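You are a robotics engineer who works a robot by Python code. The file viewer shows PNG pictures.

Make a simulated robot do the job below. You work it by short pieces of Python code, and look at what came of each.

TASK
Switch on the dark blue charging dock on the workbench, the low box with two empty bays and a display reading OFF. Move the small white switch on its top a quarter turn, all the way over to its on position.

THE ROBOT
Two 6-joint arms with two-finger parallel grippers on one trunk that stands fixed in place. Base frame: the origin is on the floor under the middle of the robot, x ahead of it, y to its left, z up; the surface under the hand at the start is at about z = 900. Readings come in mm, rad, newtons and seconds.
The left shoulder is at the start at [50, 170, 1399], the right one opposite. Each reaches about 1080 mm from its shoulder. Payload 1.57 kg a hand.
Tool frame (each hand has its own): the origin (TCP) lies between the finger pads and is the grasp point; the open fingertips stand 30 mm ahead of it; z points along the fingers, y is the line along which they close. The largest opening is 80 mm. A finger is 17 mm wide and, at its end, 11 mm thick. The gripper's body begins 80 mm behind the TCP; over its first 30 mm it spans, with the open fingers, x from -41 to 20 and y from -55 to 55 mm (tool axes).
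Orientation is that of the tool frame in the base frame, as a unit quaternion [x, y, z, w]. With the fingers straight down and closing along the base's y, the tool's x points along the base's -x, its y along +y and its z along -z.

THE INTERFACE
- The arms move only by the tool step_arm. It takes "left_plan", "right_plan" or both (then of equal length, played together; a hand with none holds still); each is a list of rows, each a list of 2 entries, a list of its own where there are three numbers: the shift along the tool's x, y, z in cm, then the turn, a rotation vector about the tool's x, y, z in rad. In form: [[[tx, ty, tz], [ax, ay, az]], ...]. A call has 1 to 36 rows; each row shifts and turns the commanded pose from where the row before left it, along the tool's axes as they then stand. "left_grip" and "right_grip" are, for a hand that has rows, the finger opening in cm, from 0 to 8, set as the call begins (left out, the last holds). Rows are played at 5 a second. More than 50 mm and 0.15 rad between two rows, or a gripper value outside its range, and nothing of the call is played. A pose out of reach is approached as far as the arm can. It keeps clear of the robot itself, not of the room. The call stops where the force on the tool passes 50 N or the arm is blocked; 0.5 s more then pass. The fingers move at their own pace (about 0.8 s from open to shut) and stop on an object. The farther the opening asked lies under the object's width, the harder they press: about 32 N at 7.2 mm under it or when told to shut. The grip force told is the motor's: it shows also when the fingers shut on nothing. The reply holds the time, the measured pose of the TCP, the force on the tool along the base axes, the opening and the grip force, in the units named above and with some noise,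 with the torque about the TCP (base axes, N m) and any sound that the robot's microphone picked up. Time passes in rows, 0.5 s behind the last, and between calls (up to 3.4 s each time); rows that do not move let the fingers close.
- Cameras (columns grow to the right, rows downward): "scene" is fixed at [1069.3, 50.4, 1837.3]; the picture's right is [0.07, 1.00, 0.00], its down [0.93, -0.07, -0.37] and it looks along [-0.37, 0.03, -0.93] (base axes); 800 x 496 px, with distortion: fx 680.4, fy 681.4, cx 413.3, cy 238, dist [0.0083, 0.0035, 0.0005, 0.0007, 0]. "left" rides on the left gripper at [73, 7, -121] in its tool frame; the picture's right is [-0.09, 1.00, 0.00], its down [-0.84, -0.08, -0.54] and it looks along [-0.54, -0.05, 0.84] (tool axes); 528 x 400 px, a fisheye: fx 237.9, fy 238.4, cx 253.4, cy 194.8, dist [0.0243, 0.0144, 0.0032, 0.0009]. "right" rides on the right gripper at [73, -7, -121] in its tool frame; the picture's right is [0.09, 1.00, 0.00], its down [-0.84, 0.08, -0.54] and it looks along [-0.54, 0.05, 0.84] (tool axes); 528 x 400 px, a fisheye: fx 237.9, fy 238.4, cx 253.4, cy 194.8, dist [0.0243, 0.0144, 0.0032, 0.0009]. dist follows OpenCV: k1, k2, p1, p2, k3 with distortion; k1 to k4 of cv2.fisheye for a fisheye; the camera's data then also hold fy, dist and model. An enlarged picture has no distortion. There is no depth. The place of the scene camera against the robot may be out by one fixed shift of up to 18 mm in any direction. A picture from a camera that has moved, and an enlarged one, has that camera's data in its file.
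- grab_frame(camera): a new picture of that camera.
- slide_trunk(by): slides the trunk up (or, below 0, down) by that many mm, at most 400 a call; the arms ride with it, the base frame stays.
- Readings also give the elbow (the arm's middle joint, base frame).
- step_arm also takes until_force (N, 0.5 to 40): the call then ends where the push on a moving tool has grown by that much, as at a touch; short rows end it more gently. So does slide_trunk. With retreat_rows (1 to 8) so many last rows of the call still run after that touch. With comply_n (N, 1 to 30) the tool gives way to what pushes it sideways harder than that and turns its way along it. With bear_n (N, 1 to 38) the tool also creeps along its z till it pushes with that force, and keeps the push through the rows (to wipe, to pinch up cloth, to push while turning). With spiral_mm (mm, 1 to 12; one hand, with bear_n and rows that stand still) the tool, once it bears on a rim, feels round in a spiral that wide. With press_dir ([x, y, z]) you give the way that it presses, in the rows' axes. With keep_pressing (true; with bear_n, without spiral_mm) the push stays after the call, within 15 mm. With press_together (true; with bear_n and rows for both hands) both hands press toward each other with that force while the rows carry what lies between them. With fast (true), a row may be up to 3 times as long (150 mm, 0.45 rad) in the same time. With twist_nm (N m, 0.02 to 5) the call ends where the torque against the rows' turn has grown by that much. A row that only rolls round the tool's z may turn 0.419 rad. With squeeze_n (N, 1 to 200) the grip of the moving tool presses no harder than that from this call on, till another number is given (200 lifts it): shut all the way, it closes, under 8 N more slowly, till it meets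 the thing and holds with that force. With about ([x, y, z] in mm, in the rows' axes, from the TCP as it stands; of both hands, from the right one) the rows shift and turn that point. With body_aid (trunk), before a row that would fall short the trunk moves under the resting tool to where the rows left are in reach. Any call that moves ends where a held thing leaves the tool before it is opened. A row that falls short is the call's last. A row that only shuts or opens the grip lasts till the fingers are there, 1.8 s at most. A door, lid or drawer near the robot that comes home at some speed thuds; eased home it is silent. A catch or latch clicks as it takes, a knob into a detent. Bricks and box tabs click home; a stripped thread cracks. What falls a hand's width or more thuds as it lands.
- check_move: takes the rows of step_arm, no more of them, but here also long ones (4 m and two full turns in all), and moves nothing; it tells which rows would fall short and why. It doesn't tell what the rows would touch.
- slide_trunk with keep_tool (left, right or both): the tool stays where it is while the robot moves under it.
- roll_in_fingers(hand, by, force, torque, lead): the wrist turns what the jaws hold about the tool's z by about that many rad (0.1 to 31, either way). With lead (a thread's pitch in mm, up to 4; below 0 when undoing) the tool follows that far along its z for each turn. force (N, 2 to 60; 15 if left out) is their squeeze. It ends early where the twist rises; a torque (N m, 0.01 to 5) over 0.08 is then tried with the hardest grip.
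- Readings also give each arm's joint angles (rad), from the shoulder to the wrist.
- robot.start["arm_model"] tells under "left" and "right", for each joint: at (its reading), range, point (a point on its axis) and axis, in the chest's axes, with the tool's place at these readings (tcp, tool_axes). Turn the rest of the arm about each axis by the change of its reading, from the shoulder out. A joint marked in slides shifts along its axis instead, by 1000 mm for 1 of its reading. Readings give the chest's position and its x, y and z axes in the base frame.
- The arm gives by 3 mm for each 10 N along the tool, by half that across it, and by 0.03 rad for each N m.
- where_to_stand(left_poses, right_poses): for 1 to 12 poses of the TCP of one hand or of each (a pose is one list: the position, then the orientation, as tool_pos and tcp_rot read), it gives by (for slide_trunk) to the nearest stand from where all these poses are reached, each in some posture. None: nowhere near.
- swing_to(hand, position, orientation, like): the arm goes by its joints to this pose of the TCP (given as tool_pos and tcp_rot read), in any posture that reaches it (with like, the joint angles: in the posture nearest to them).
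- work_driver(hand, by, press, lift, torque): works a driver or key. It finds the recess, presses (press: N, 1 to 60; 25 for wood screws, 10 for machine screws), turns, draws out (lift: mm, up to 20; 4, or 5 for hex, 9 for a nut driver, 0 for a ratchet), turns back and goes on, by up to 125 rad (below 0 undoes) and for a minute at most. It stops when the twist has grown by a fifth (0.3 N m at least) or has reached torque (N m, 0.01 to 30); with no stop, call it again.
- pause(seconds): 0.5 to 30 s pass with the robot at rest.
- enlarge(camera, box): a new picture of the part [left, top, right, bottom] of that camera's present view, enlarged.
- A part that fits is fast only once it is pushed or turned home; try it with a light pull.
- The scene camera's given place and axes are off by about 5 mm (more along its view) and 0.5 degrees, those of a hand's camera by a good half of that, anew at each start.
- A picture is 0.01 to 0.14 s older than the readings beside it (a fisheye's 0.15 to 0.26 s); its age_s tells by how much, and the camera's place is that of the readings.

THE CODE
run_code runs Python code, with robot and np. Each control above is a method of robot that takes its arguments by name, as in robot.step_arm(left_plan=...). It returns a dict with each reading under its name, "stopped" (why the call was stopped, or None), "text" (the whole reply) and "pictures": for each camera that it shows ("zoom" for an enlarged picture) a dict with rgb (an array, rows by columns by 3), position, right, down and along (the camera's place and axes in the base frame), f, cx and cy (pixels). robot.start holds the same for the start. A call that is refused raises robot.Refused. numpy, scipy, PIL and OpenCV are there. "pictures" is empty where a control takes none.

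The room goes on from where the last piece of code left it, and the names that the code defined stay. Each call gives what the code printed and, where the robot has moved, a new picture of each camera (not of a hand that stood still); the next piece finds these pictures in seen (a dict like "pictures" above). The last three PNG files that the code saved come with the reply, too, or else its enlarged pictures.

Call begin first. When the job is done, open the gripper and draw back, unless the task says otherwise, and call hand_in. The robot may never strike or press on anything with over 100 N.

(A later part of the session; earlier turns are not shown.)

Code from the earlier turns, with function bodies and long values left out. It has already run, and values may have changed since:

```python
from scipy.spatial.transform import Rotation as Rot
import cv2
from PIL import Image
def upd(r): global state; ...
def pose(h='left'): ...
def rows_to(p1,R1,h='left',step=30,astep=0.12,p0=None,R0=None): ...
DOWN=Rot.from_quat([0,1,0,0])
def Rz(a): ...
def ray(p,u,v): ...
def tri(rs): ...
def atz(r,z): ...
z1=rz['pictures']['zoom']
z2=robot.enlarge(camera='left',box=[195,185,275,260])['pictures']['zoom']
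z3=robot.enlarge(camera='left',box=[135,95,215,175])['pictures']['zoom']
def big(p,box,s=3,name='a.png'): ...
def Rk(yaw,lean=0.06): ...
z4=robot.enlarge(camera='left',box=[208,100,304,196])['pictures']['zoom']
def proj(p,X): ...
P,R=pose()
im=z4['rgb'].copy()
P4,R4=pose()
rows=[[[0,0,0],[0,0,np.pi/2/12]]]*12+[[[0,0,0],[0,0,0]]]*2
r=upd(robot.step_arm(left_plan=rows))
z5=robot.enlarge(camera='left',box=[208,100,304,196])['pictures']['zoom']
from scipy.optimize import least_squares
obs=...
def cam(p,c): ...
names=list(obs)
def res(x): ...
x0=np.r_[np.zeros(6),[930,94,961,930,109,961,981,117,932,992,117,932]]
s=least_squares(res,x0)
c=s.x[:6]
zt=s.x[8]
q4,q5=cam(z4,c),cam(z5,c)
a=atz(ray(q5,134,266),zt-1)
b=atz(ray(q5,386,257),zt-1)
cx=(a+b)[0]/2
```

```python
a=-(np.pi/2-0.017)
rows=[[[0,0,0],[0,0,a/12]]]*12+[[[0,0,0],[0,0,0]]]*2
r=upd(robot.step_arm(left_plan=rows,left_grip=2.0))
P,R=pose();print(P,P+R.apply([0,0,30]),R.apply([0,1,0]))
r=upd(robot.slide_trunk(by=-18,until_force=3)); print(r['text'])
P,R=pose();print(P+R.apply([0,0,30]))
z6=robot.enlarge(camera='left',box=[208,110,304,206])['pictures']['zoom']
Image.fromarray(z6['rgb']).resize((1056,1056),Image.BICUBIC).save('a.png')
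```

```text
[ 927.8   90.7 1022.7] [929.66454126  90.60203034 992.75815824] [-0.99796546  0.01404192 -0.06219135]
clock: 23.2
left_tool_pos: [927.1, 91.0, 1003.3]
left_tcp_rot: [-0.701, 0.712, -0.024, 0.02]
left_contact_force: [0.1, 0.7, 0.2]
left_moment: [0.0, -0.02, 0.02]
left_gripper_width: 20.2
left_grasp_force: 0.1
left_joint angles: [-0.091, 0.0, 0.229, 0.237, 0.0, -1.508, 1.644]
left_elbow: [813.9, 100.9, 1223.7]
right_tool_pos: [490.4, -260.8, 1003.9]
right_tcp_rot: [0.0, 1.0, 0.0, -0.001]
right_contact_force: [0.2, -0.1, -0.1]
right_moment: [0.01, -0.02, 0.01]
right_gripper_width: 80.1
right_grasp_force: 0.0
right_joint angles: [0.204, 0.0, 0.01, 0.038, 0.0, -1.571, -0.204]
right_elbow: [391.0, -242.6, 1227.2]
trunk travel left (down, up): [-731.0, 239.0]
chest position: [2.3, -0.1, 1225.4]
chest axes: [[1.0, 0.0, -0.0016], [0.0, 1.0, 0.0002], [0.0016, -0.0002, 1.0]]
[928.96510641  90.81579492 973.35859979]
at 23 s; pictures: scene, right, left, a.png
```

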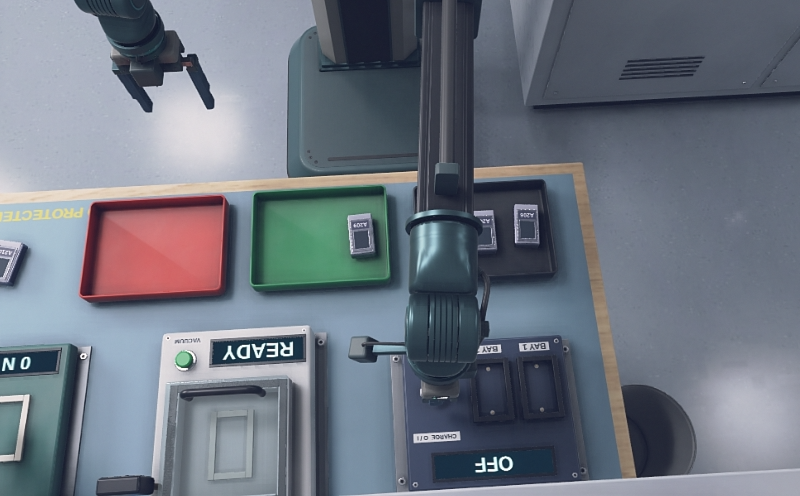

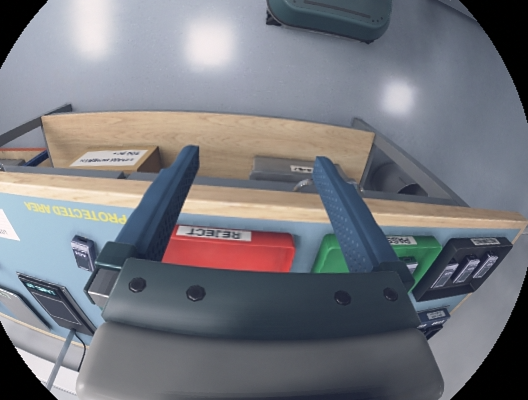

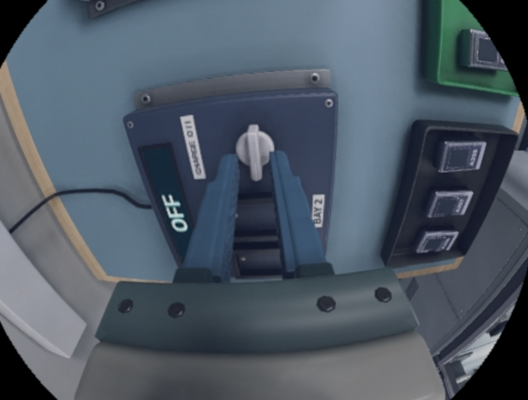

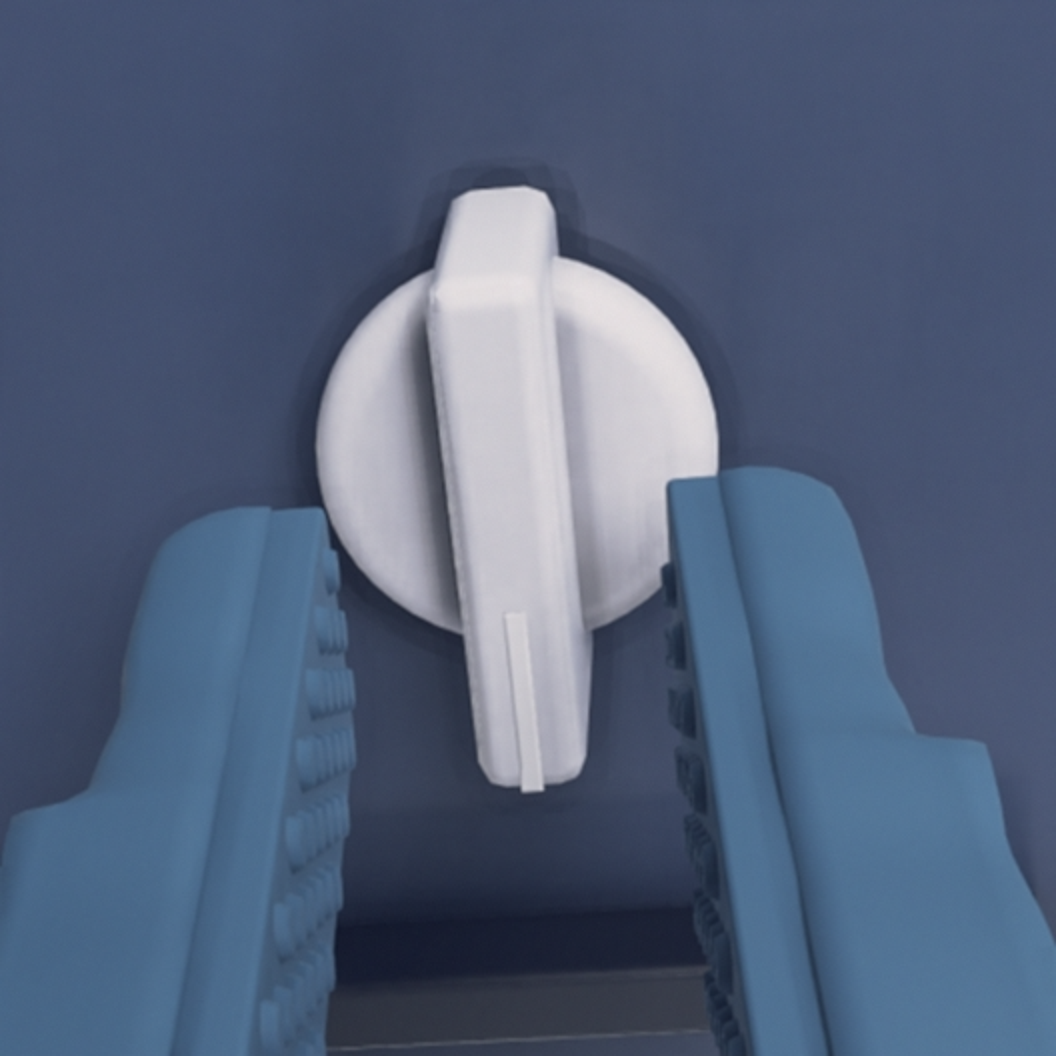

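```python
for by in (-10,-5,-4,-4,-3):
    r=upd(robot.slide_trunk(by=by,until_force=2.5))
    P,R=pose();print(by,r['stopped'],(P+R.apply([0,0,30])).round(1),r['left_contact_force'],r['left_moment'])
    if r['stopped'] or r['left_contact_force'][2]>2: break
print(r['text'])
z7=robot.enlarge(camera='left',box=[208,110,304,206])['pictures']['zoom']
Image.fromarray(z7['rgb']).resize((1056,1056),Image.BICUBIC).save('a.png')
```

```text
-10 None [929.5  89.9 963.2] [-0.6, 0.8, 1.0] [-0.03, 0.02, 0.0]
-5 None [929.3  89.8 958.6] [-0.1, 0.6, -0.4] [0.02, 0.02, 0.01]
-4 None [929.6  91.  954.7] [-0.4, 0.1, -0.2] [0.01, 0.02, 0.01]
-4 the force on the tool changed by as much as was asked; the commanded pose is now the measured one [929.2  88.9 951.8] [0.9, -0.6, -0.1] [-0.02, 0.02, 0.0]
clock: 27.5
left_tool_pos: [927.3, 89.1, 981.7]
left_tcp_rot: [-0.701, 0.712, -0.024, 0.02]
left_contact_force: [0.9, -0.6, -0.1]
left_moment: [-0.02, 0.02, 0.0]
left_gripper_width: 20.2
left_grasp_force: 0.0
left_joint angles: [-0.091, 0.0, 0.23, 0.237, 0.0, -1.508, 1.646]
left_elbow: [811.5, 96.3, 1203.8]
right_tool_pos: [489.7, -261.7, 981.9]
right_tcp_rot: [0.0, 1.0, 0.0, -0.001]
right_contact_force: [0.6, 0.6, -0.2]
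right_moment: [0.0, 0.01, 0.01]
right_gripper_width: 80.1
right_grasp_force: 0.0
right_joint angles: [0.204, 0.0, 0.01, 0.037, 0.0, -1.571, -0.204]
right_elbow: [389.2, -243.0, 1204.4]
trunk travel left (down, up): [-709.0, 261.0]
chest position: [2.5, -0.4, 1202.6]
chest axes: [[1.0, 0.0, -0.0015], [0.0, 1.0, 0.0003], [0.0015, -0.0003, 1.0]]
stopped: the force on the tool changed by as much as was asked; the commanded pose is now the measured one
at 28 s; pictures: scene, right, left, a.png
```

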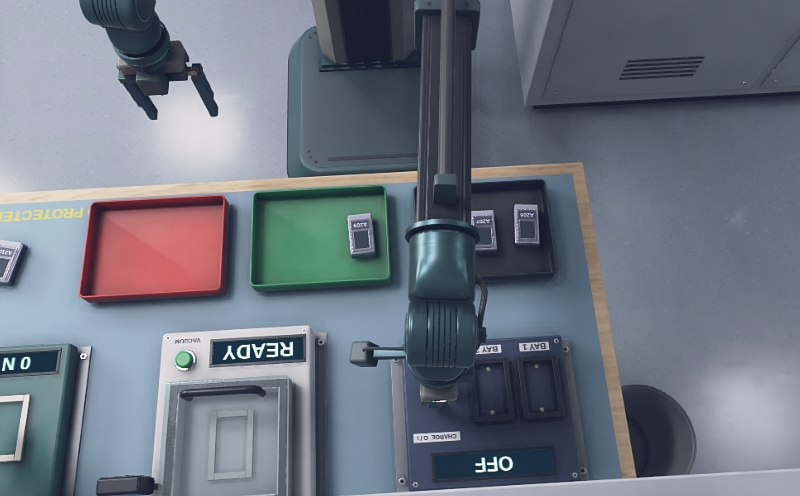

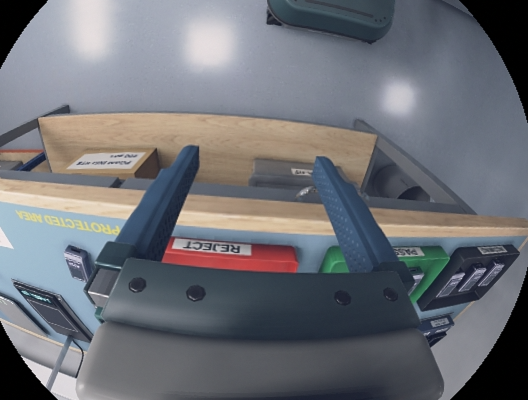

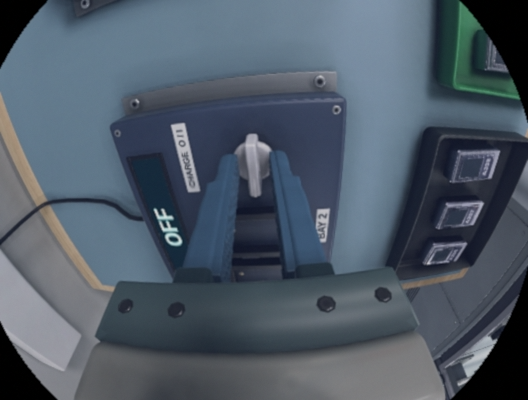

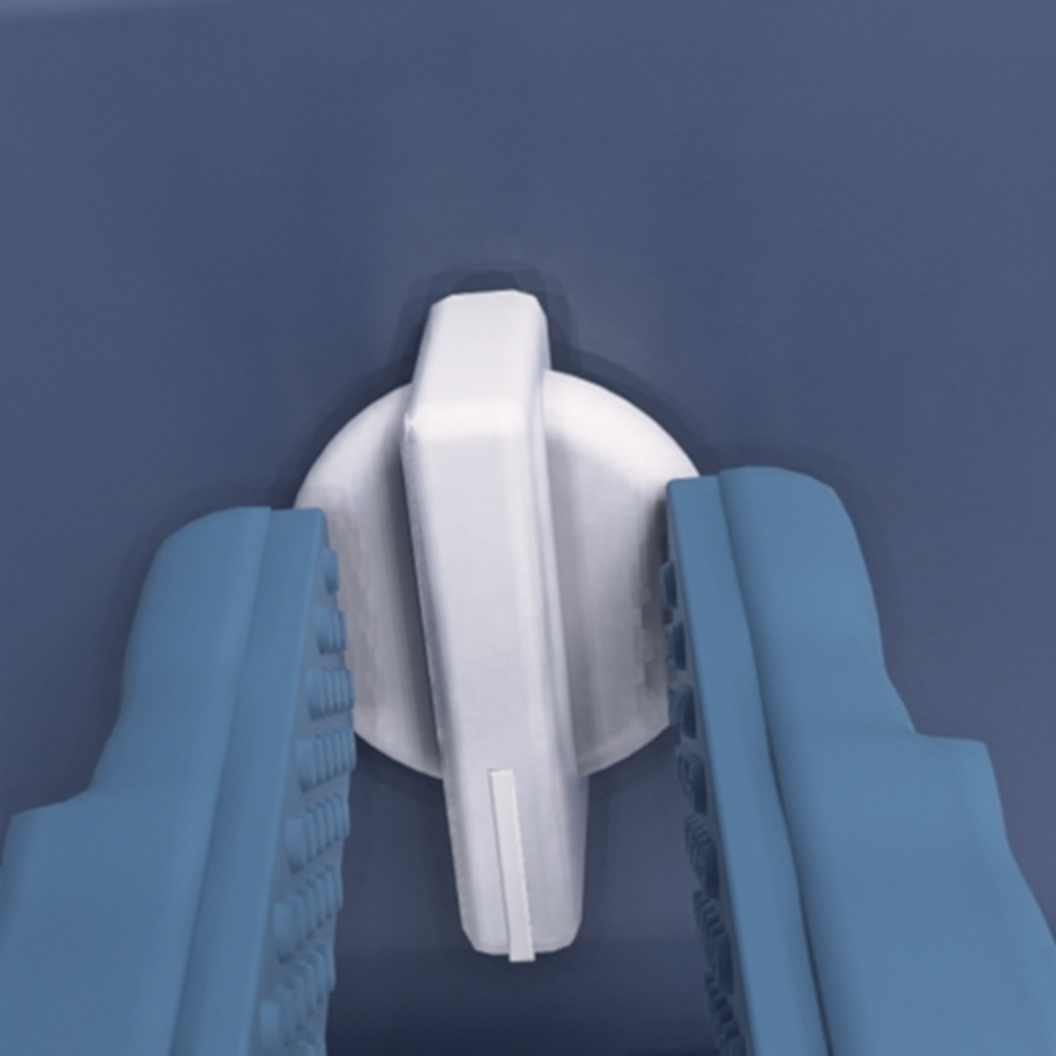

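```python
P,R=pose()
d=R.inv().apply([0.4,1.2,0])/10
r=upd(robot.step_arm(left_plan=[[d.tolist(),[0,0,0]]]+[[[0,0,0],[0,0,0]]]*3)); print(r['left_tool_pos'],r.get('left_mean force'))
r=upd(robot.step_arm(left_plan=[[[0,0,0],[0,0,0]]]*9,left_grip=0,squeeze_n=20)); print(r['text'])
z8=robot.enlarge(camera='left',box=[208,110,304,206])['pictures']['zoom']
Image.fromarray(z8['rgb']).resize((1056,1056),Image.BICUBIC).save('a.png')
```

```text
[929.6, 91.6, 982.2] [0.06, 0.02, 0.11]
clock: 31.5
left_tool_pos: [929.7, 91.4, 982.2]
left_tcp_rot: [-0.701, 0.712, -0.021, 0.018]
left_contact_force: [-0.4, 0.0, 2.4]
left_mean force: [0.46, 0.43, 1.03]
left_moment: [0.02, 0.09, 0.06]
left_gripper_width: 8.5
left_grasp_force: 22.2
left_joint angles: [-0.089, 0.0, 0.23, 0.237, 0.002, -1.515, 1.644]
left_elbow: [813.9, 100.9, 1204.4]
right_tool_pos: [489.5, -261.7, 982.0]
right_tcp_rot: [0.0, 1.0, 0.0, -0.001]
right_contact_force: [0.1, 0.7, 0.3]
right_mean force: [0.03, -0.06, -0.11]
right_moment: [-0.01, -0.02, -0.07]
right_gripper_width: 80.1
right_grasp_force: 0.2
right_joint angles: [0.204, 0.0, 0.01, 0.037, 0.0, -1.571, -0.204]
right_elbow: [391.1, -241.2, 1205.6]
left joints allow a turn about the tool's z of: [4.538, -1.222]
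trunk travel left (down, up): [-709.0, 261.0]
chest position: [2.4, -0.4, 1202.7]
chest axes: [[1.0, 0.0, -0.0014], [0.0, 1.0, 0.0002], [0.0014, -0.0002, 1.0]]
at 32 s; pictures: scene, left, a.png
```

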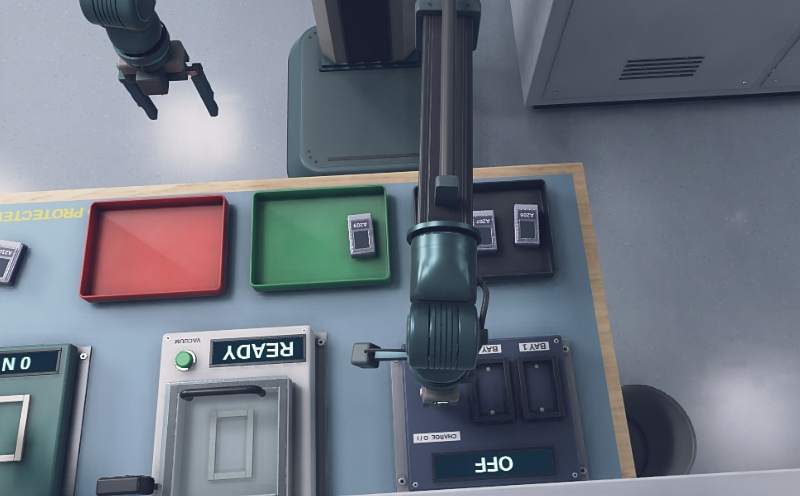

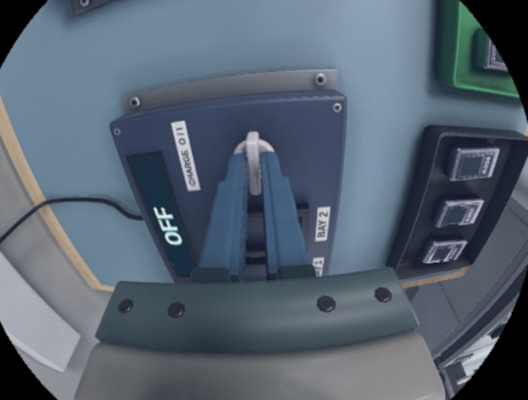

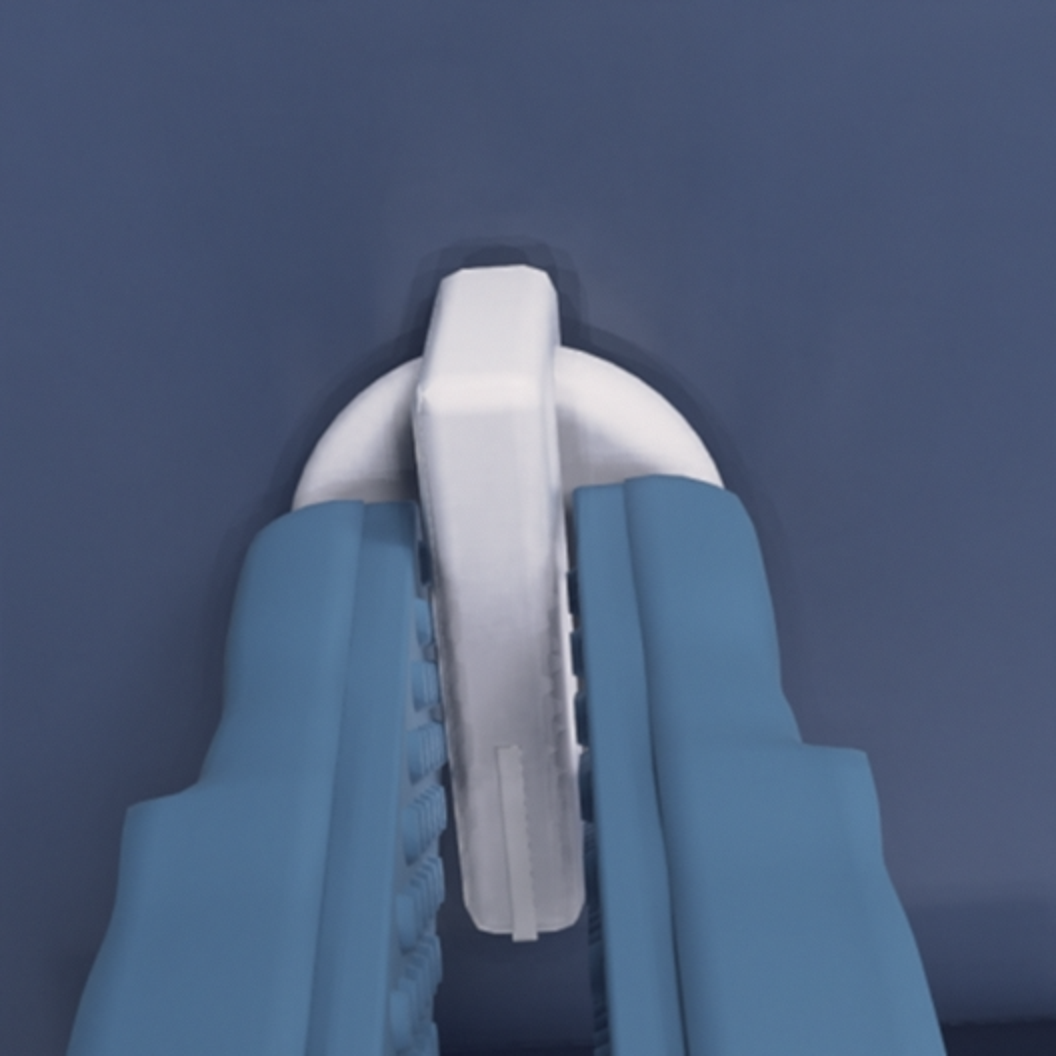

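```python
def yaw():
    P,R=pose(); y=R.apply([0,1,0]); return np.degrees(np.arctan2(y[1],y[0]))%360-90
def brief(r):
    print('yaw %.1f'%yaw(),r['left_tool_pos'],'F',r['left_contact_force'],'M',r['left_moment'],'w',r['left_gripper_width'],r['left_grasp_force'],r['stopped'],[l for l in r['text'].split('\n') if 'sound' in l or 'click' in l or 'heard' in l])
r=upd(robot.step_arm(left_plan=[[[0,0,0],[0,0,0.04]]]*8,twist_nm=0.25)); brief(r); print(r['text'])
z9=robot.enlarge(camera='left',box=[208,110,304,206])['pictures']['zoom']
```

```text
yaw 70.8 [930.0, 91.4, 982.2] F [5.2, 1.6, 3.6] M [-0.07, 0.22, 0.03] w 8.5 21.7 None []
clock: 33.5
left_tool_pos: [930.0, 91.4, 982.2]
left_tcp_rot: [-0.579, 0.815, -0.021, 0.021]
left_contact_force: [5.2, 1.6, 3.6]
left_moment: [-0.07, 0.22, 0.03]
left_gripper_width: 8.5
left_grasp_force: 21.7
left_joint angles: [-0.087, 0.0, 0.23, 0.237, 0.005, -1.511, 1.323]
left_elbow: [813.8, 101.1, 1203.5]
right_tool_pos: [489.6, -261.7, 982.0]
right_tcp_rot: [0.0, 1.0, 0.0, -0.001]
right_contact_force: [0.4, -0.8, 0.5]
right_moment: [-0.01, -0.01, 0.03]
right_gripper_width: 80.1
right_grasp_force: 0.2
right_joint angles: [0.204, 0.0, 0.01, 0.037, 0.0, -1.571, -0.204]
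right_elbow: [391.1, -241.2, 1205.6]
left joints allow a turn about the tool's z of: [4.189, -1.571]
trunk travel left (down, up): [-709.0, 261.0]
chest position: [2.6, -0.4, 1202.7]
chest axes: [[1.0, 0.0, -0.0016], [0.0, 1.0, 0.0003], [0.0016, -0.0003, 1.0]]
at 34 s; pictures: scene, left, 064_zoom.png
```

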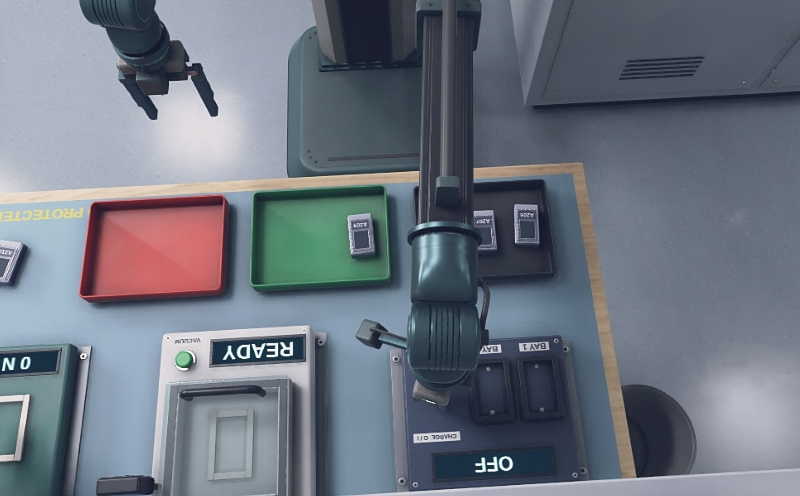

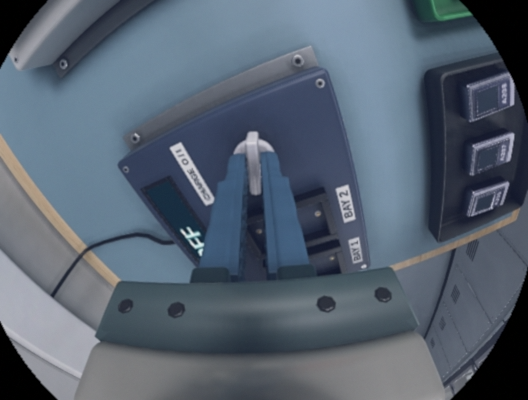

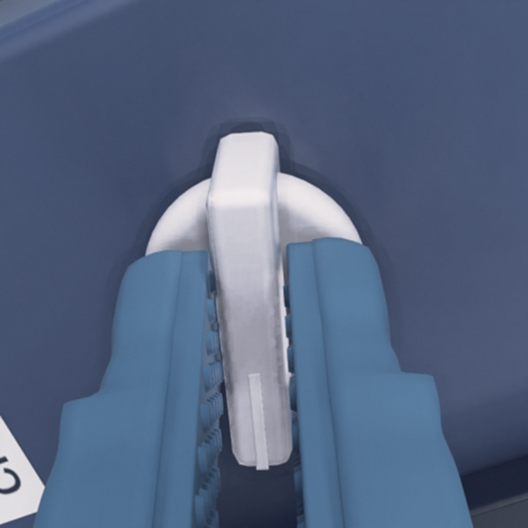

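```python
for i in range(3):
    r=upd(robot.step_arm(left_plan=[[[0,0,0],[0,0,0.05]]]*7,twist_nm=0.25)); brief(r)
    if r['stopped'] or np.linalg.norm(r['left_contact_force'])>14: break
print(r['text'])
z9=robot.enlarge(camera='left',box=[208,110,304,206])['pictures']['zoom']
```

```text
yaw 50.9 [929.1, 91.2, 982.4] F [3.9, 1.0, 3.9] M [-0.02, 0.23, 0.04] w 8.5 21.5 None []
yaw 30.7 [929.4, 90.8, 982.4] F [4.1, 0.8, 3.0] M [0.07, 0.06, 0.02] w 8.0 20.8 None []
yaw 10.7 [930.8, 90.3, 983.0] F [3.7, -1.2, 2.8] M [0.05, -0.03, 0.02] w 7.8 20.0 None []
clock: 38.5
left_tool_pos: [930.8, 90.3, 983.0]
left_tcp_rot: [-0.093, 0.995, -0.004, 0.03]
left_contact_force: [3.7, -1.2, 2.8]
left_moment: [0.05, -0.03, 0.02]
left_gripper_width: 7.8
left_grasp_force: 20.0
left_joint angles: [-0.091, 0.0, 0.23, 0.237, -0.003, -1.508, 0.279]
left_elbow: [816.2, 99.6, 1204.6]
right_tool_pos: [489.6, -261.9, 981.9]
right_tcp_rot: [0.0, 1.0, 0.0, -0.001]
right_contact_force: [0.3, 0.6, 0.2]
right_moment: [0.05, -0.02, -0.01]
right_gripper_width: 80.1
right_grasp_force: 0.0
right_joint angles: [0.204, 0.0, 0.01, 0.037, 0.0, -1.571, -0.204]
right_elbow: [391.1, -241.2, 1205.6]
left joints allow a turn about the tool's z of: [3.142, -2.618]
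trunk travel left (down, up): [-709.0, 261.0]
chest position: [2.7, -0.6, 1202.7]
chest axes: [[1.0, -0.0001, -0.0016], [0.0001, 1.0, 0.0004], [0.0016, -0.0004, 1.0]]
at 39 s; pictures: scene, left, 069_zoom.png
```

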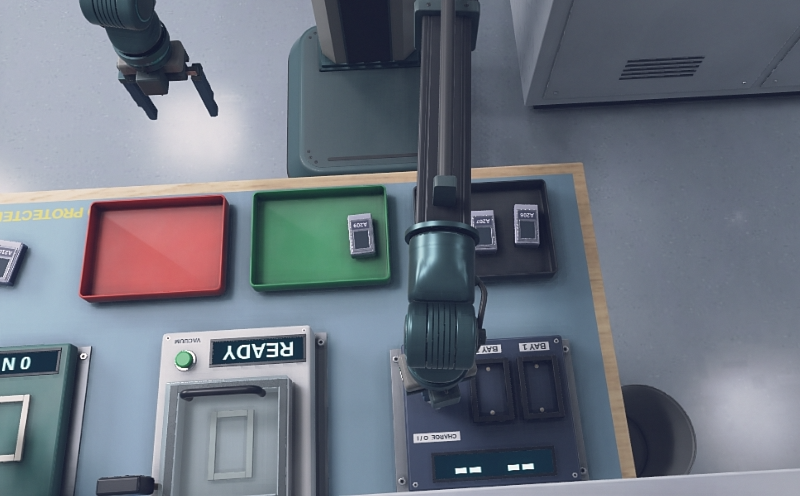

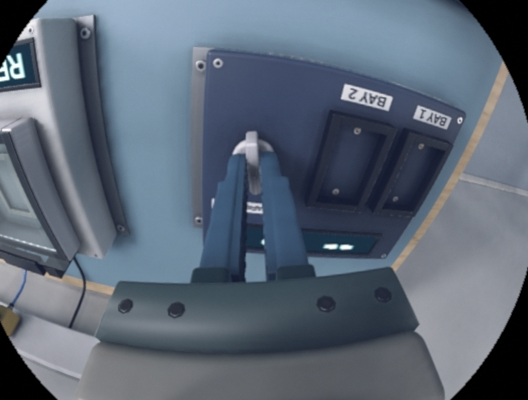

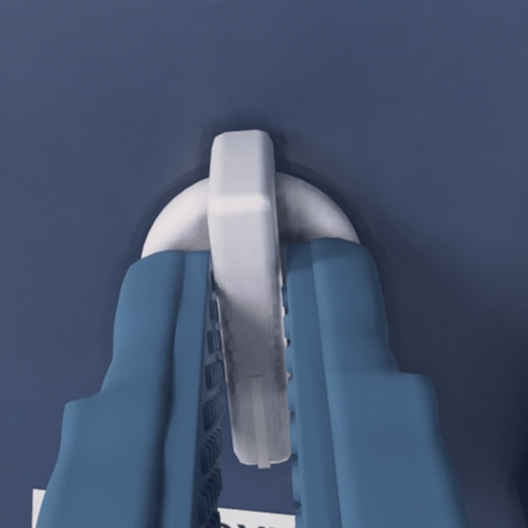

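```python
r=upd(robot.step_arm(left_plan=[[[0,0,0],[0,0,0.025]]]*8,twist_nm=0.15)); brief(r)
for i in range(3):
    if r['stopped'] or r['left_moment'][2]>0.13: break
    r=upd(robot.step_arm(left_plan=[[[0,0,0],[0,0,0.01]]]*3,twist_nm=0.12)); brief(r)
print(r['text'])
z9=robot.enlarge(camera='left',box=[208,110,304,206])['pictures']['zoom']
```

```text
yaw -0.1 [930.8, 90.1, 983.0] F [0.5, 0.2, 0.1] M [0.06, 0.0, 0.13] w 7.4 19.9 stopped in row 8 (left hand): the torque grew by the amount asked; the commanded pose is now the measured one ['heard: click']
clock: 40.8
left_tool_pos: [930.8, 90.1, 983.0]
left_tcp_rot: [0.001, 1.0, -0.001, 0.031]
left_contact_force: [0.5, 0.2, 0.1]
left_moment: [0.06, 0.0, 0.13]
left_gripper_width: 7.4
left_grasp_force: 19.9
left_joint angles: [-0.093, 0.0, 0.23, 0.237, -0.003, -1.508, 0.091]
left_elbow: [816.2, 99.6, 1204.6]
right_tool_pos: [489.6, -261.6, 981.9]
right_tcp_rot: [0.0, 1.0, 0.0, -0.001]
right_contact_force: [-0.7, -0.1, -0.6]
right_moment: [-0.03, -0.04, 0.02]
right_gripper_width: 80.1
right_grasp_force: 0.1
right_joint angles: [0.204, 0.0, 0.01, 0.037, 0.0, -1.571, -0.204]
right_elbow: [391.1, -241.2, 1205.6]
left joints allow a turn about the tool's z of: [2.967, -2.793]
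trunk travel left (down, up): [-709.0, 261.0]
chest position: [2.6, -0.3, 1202.6]
chest axes: [[1.0, 0.0001, -0.0016], [-0.0001, 1.0, 0.0002], [0.0016, -0.0002, 1.0]]
heard: click
stopped in row 8 (left hand): the torque grew by the amount asked; the commanded pose is now the measured one
at 41 s; pictures: scene, left, 072_zoom.png
```

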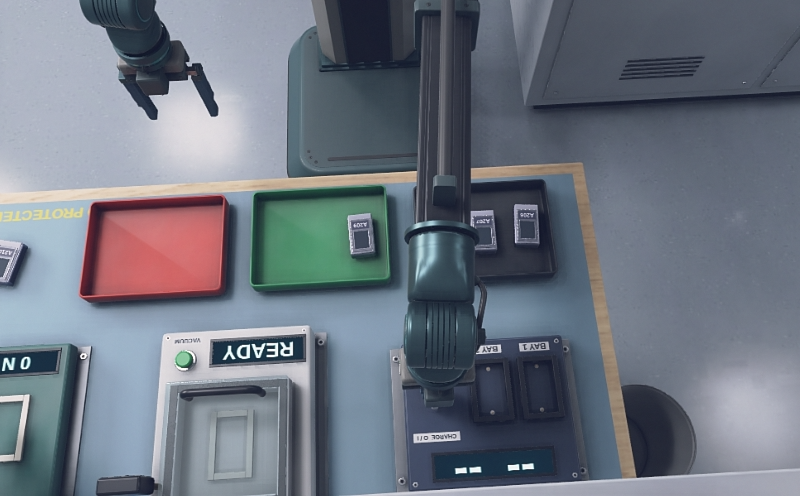

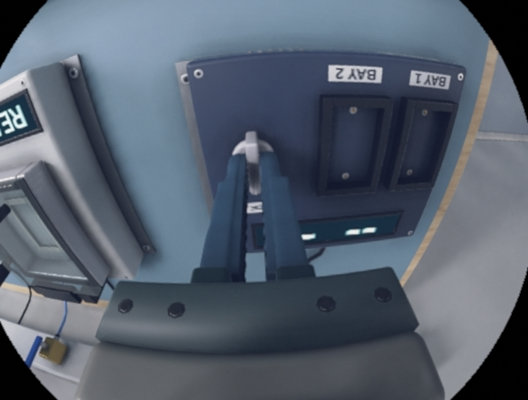

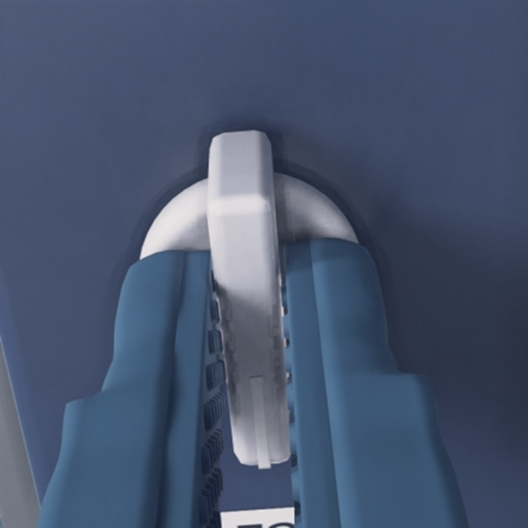

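```python
r=upd(robot.step_arm(left_plan=[[[0,0,0],[0,0,0]]]*6,left_grip=2.4)); brief(r)
assert r['left_gripper_width']>20
r=upd(robot.slide_trunk(by=60)); brief(r)
za=robot.enlarge(camera='left',box=[208,90,304,186])['pictures']['zoom']
Image.fromarray(za['rgb']).resize((1056,1056),Image.BICUBIC).save('a.png')
```

```text
yaw -0.1 [930.8, 89.8, 983.1] F [0.3, -0.5, 0.4] M [0.04, 0.0, 0.01] w 23.6 0.1 None []
yaw -0.1 [929.7, 90.1, 1041.8] F [-0.6, 0.2, -0.8] M [0.05, -0.01, 0.0] w 23.6 0.0 None []
at 44 s; pictures: scene, right, left, a.png
```

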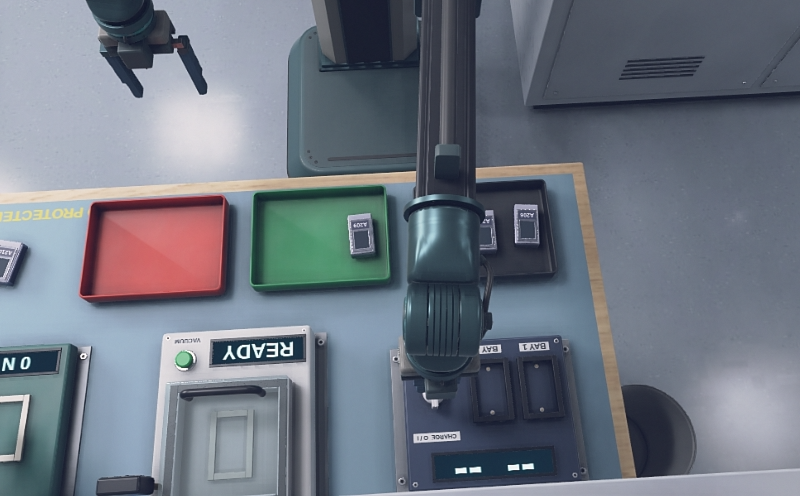

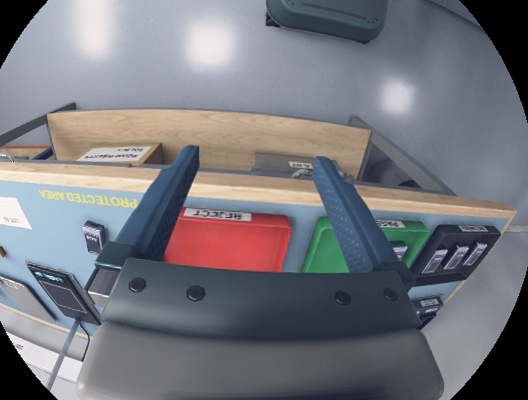

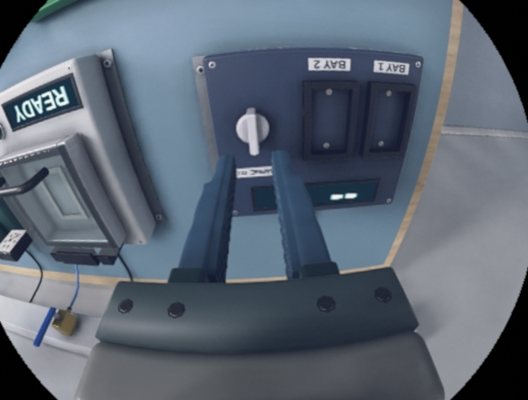

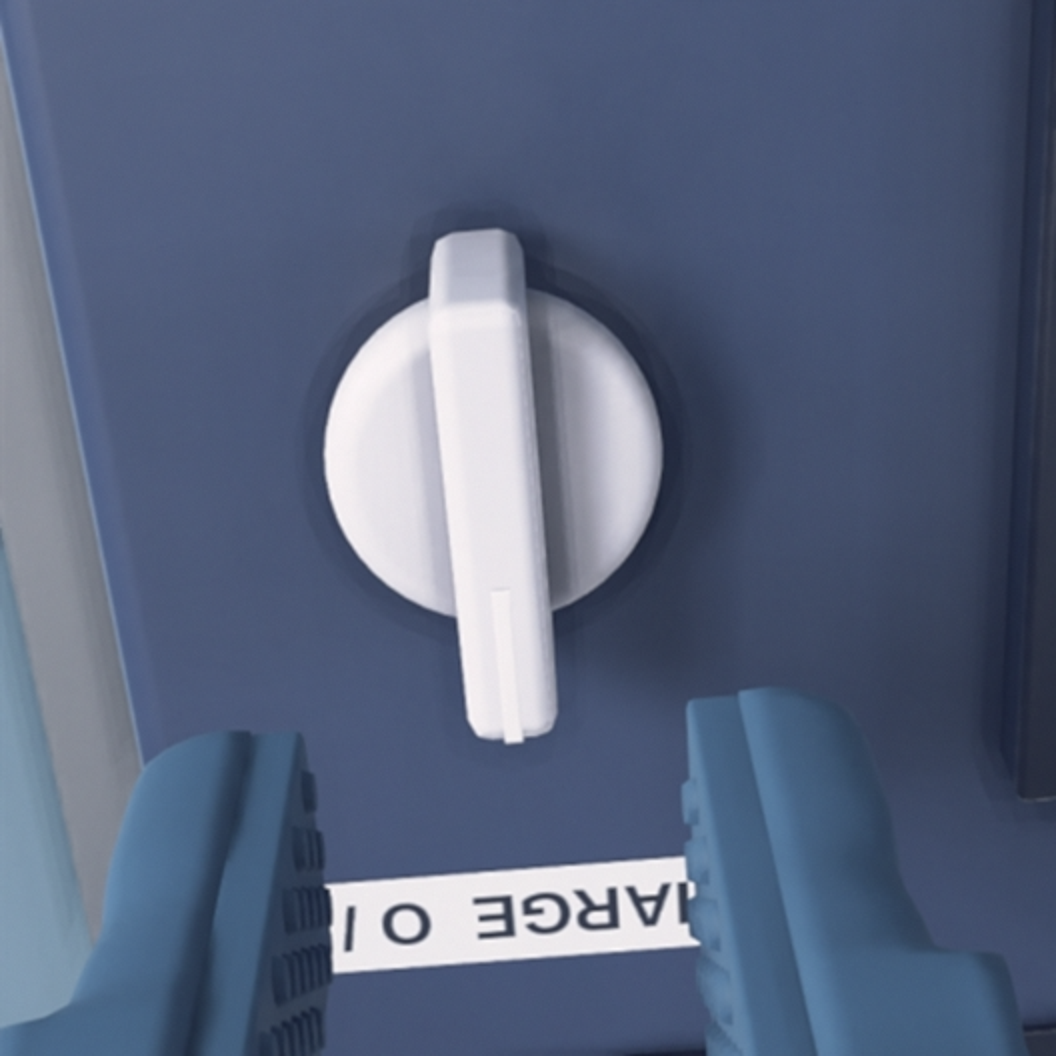

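```python
b=atz(ray(za,257,371),963); c_=atz(ray(za,237.5,161),963)
print('bar dir',np.degrees(np.arctan2(*(b-c_)[[1,0]])))
a1=atz(ray(za,165,442),936);a2=atz(ray(za,343,428),936);print('label dir',np.degrees(np.arctan2(*(a2-a1)[[1,0]])))
r=upd(robot.slide_trunk(by=100))
P,R=pose()
r=upd(robot.step_arm(left_plan=rows_to([700,330,P[2]],DOWN),left_grip=8)); brief(r)
r=upd(robot.pause(seconds=3))
zf=robot.enlarge(camera="scene", box=[380,320,600,496])
```

```text
bar dir -0.275289063295023
label dir 89.67300182830121
yaw -0.2 [699.2, 331.2, 1143.1] F [0.3, -0.2, 0.2] M [-0.01, 0.03, 0.0] w 80.0 0.0 None []
at 51 s; pictures: scene, right, left, 081_zoom.png
```

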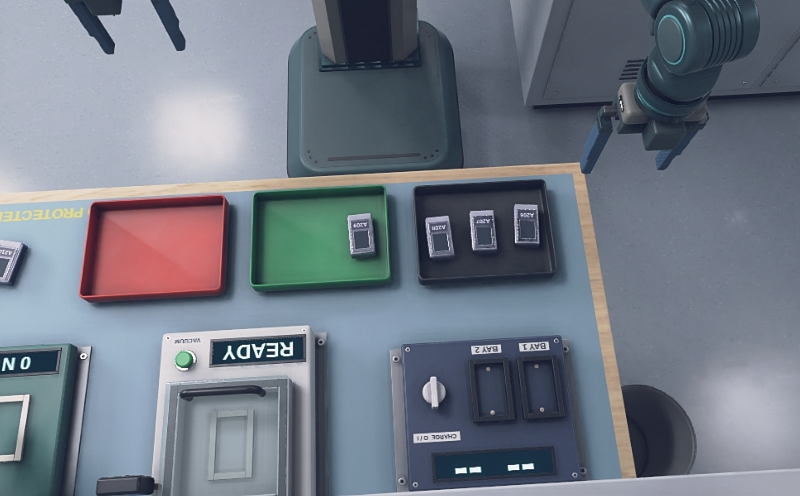

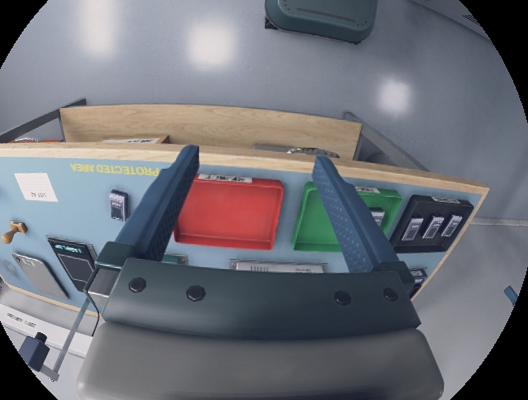

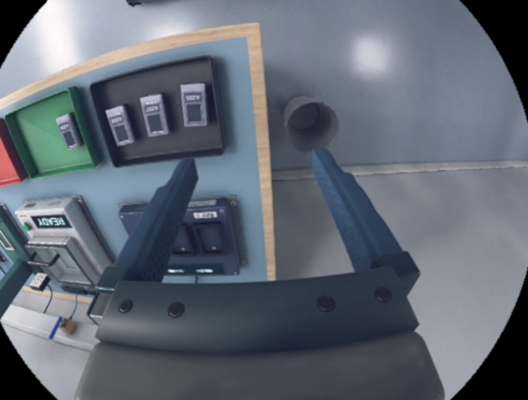

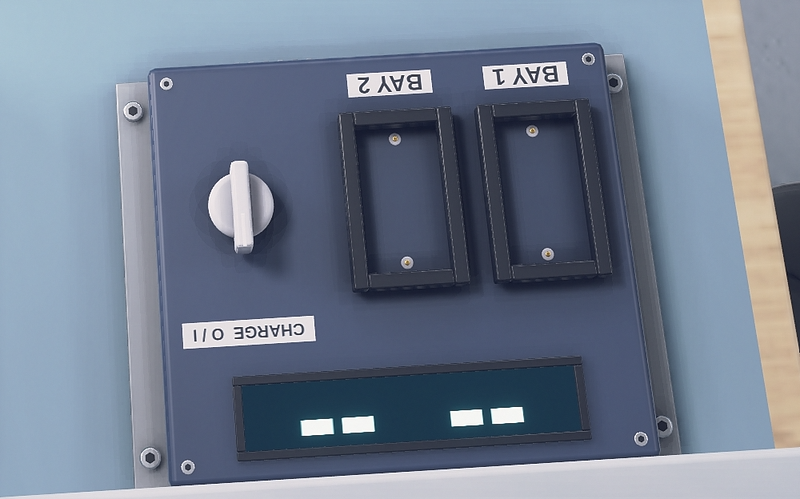

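Request:
hand_in()

```text
Handed in.
```

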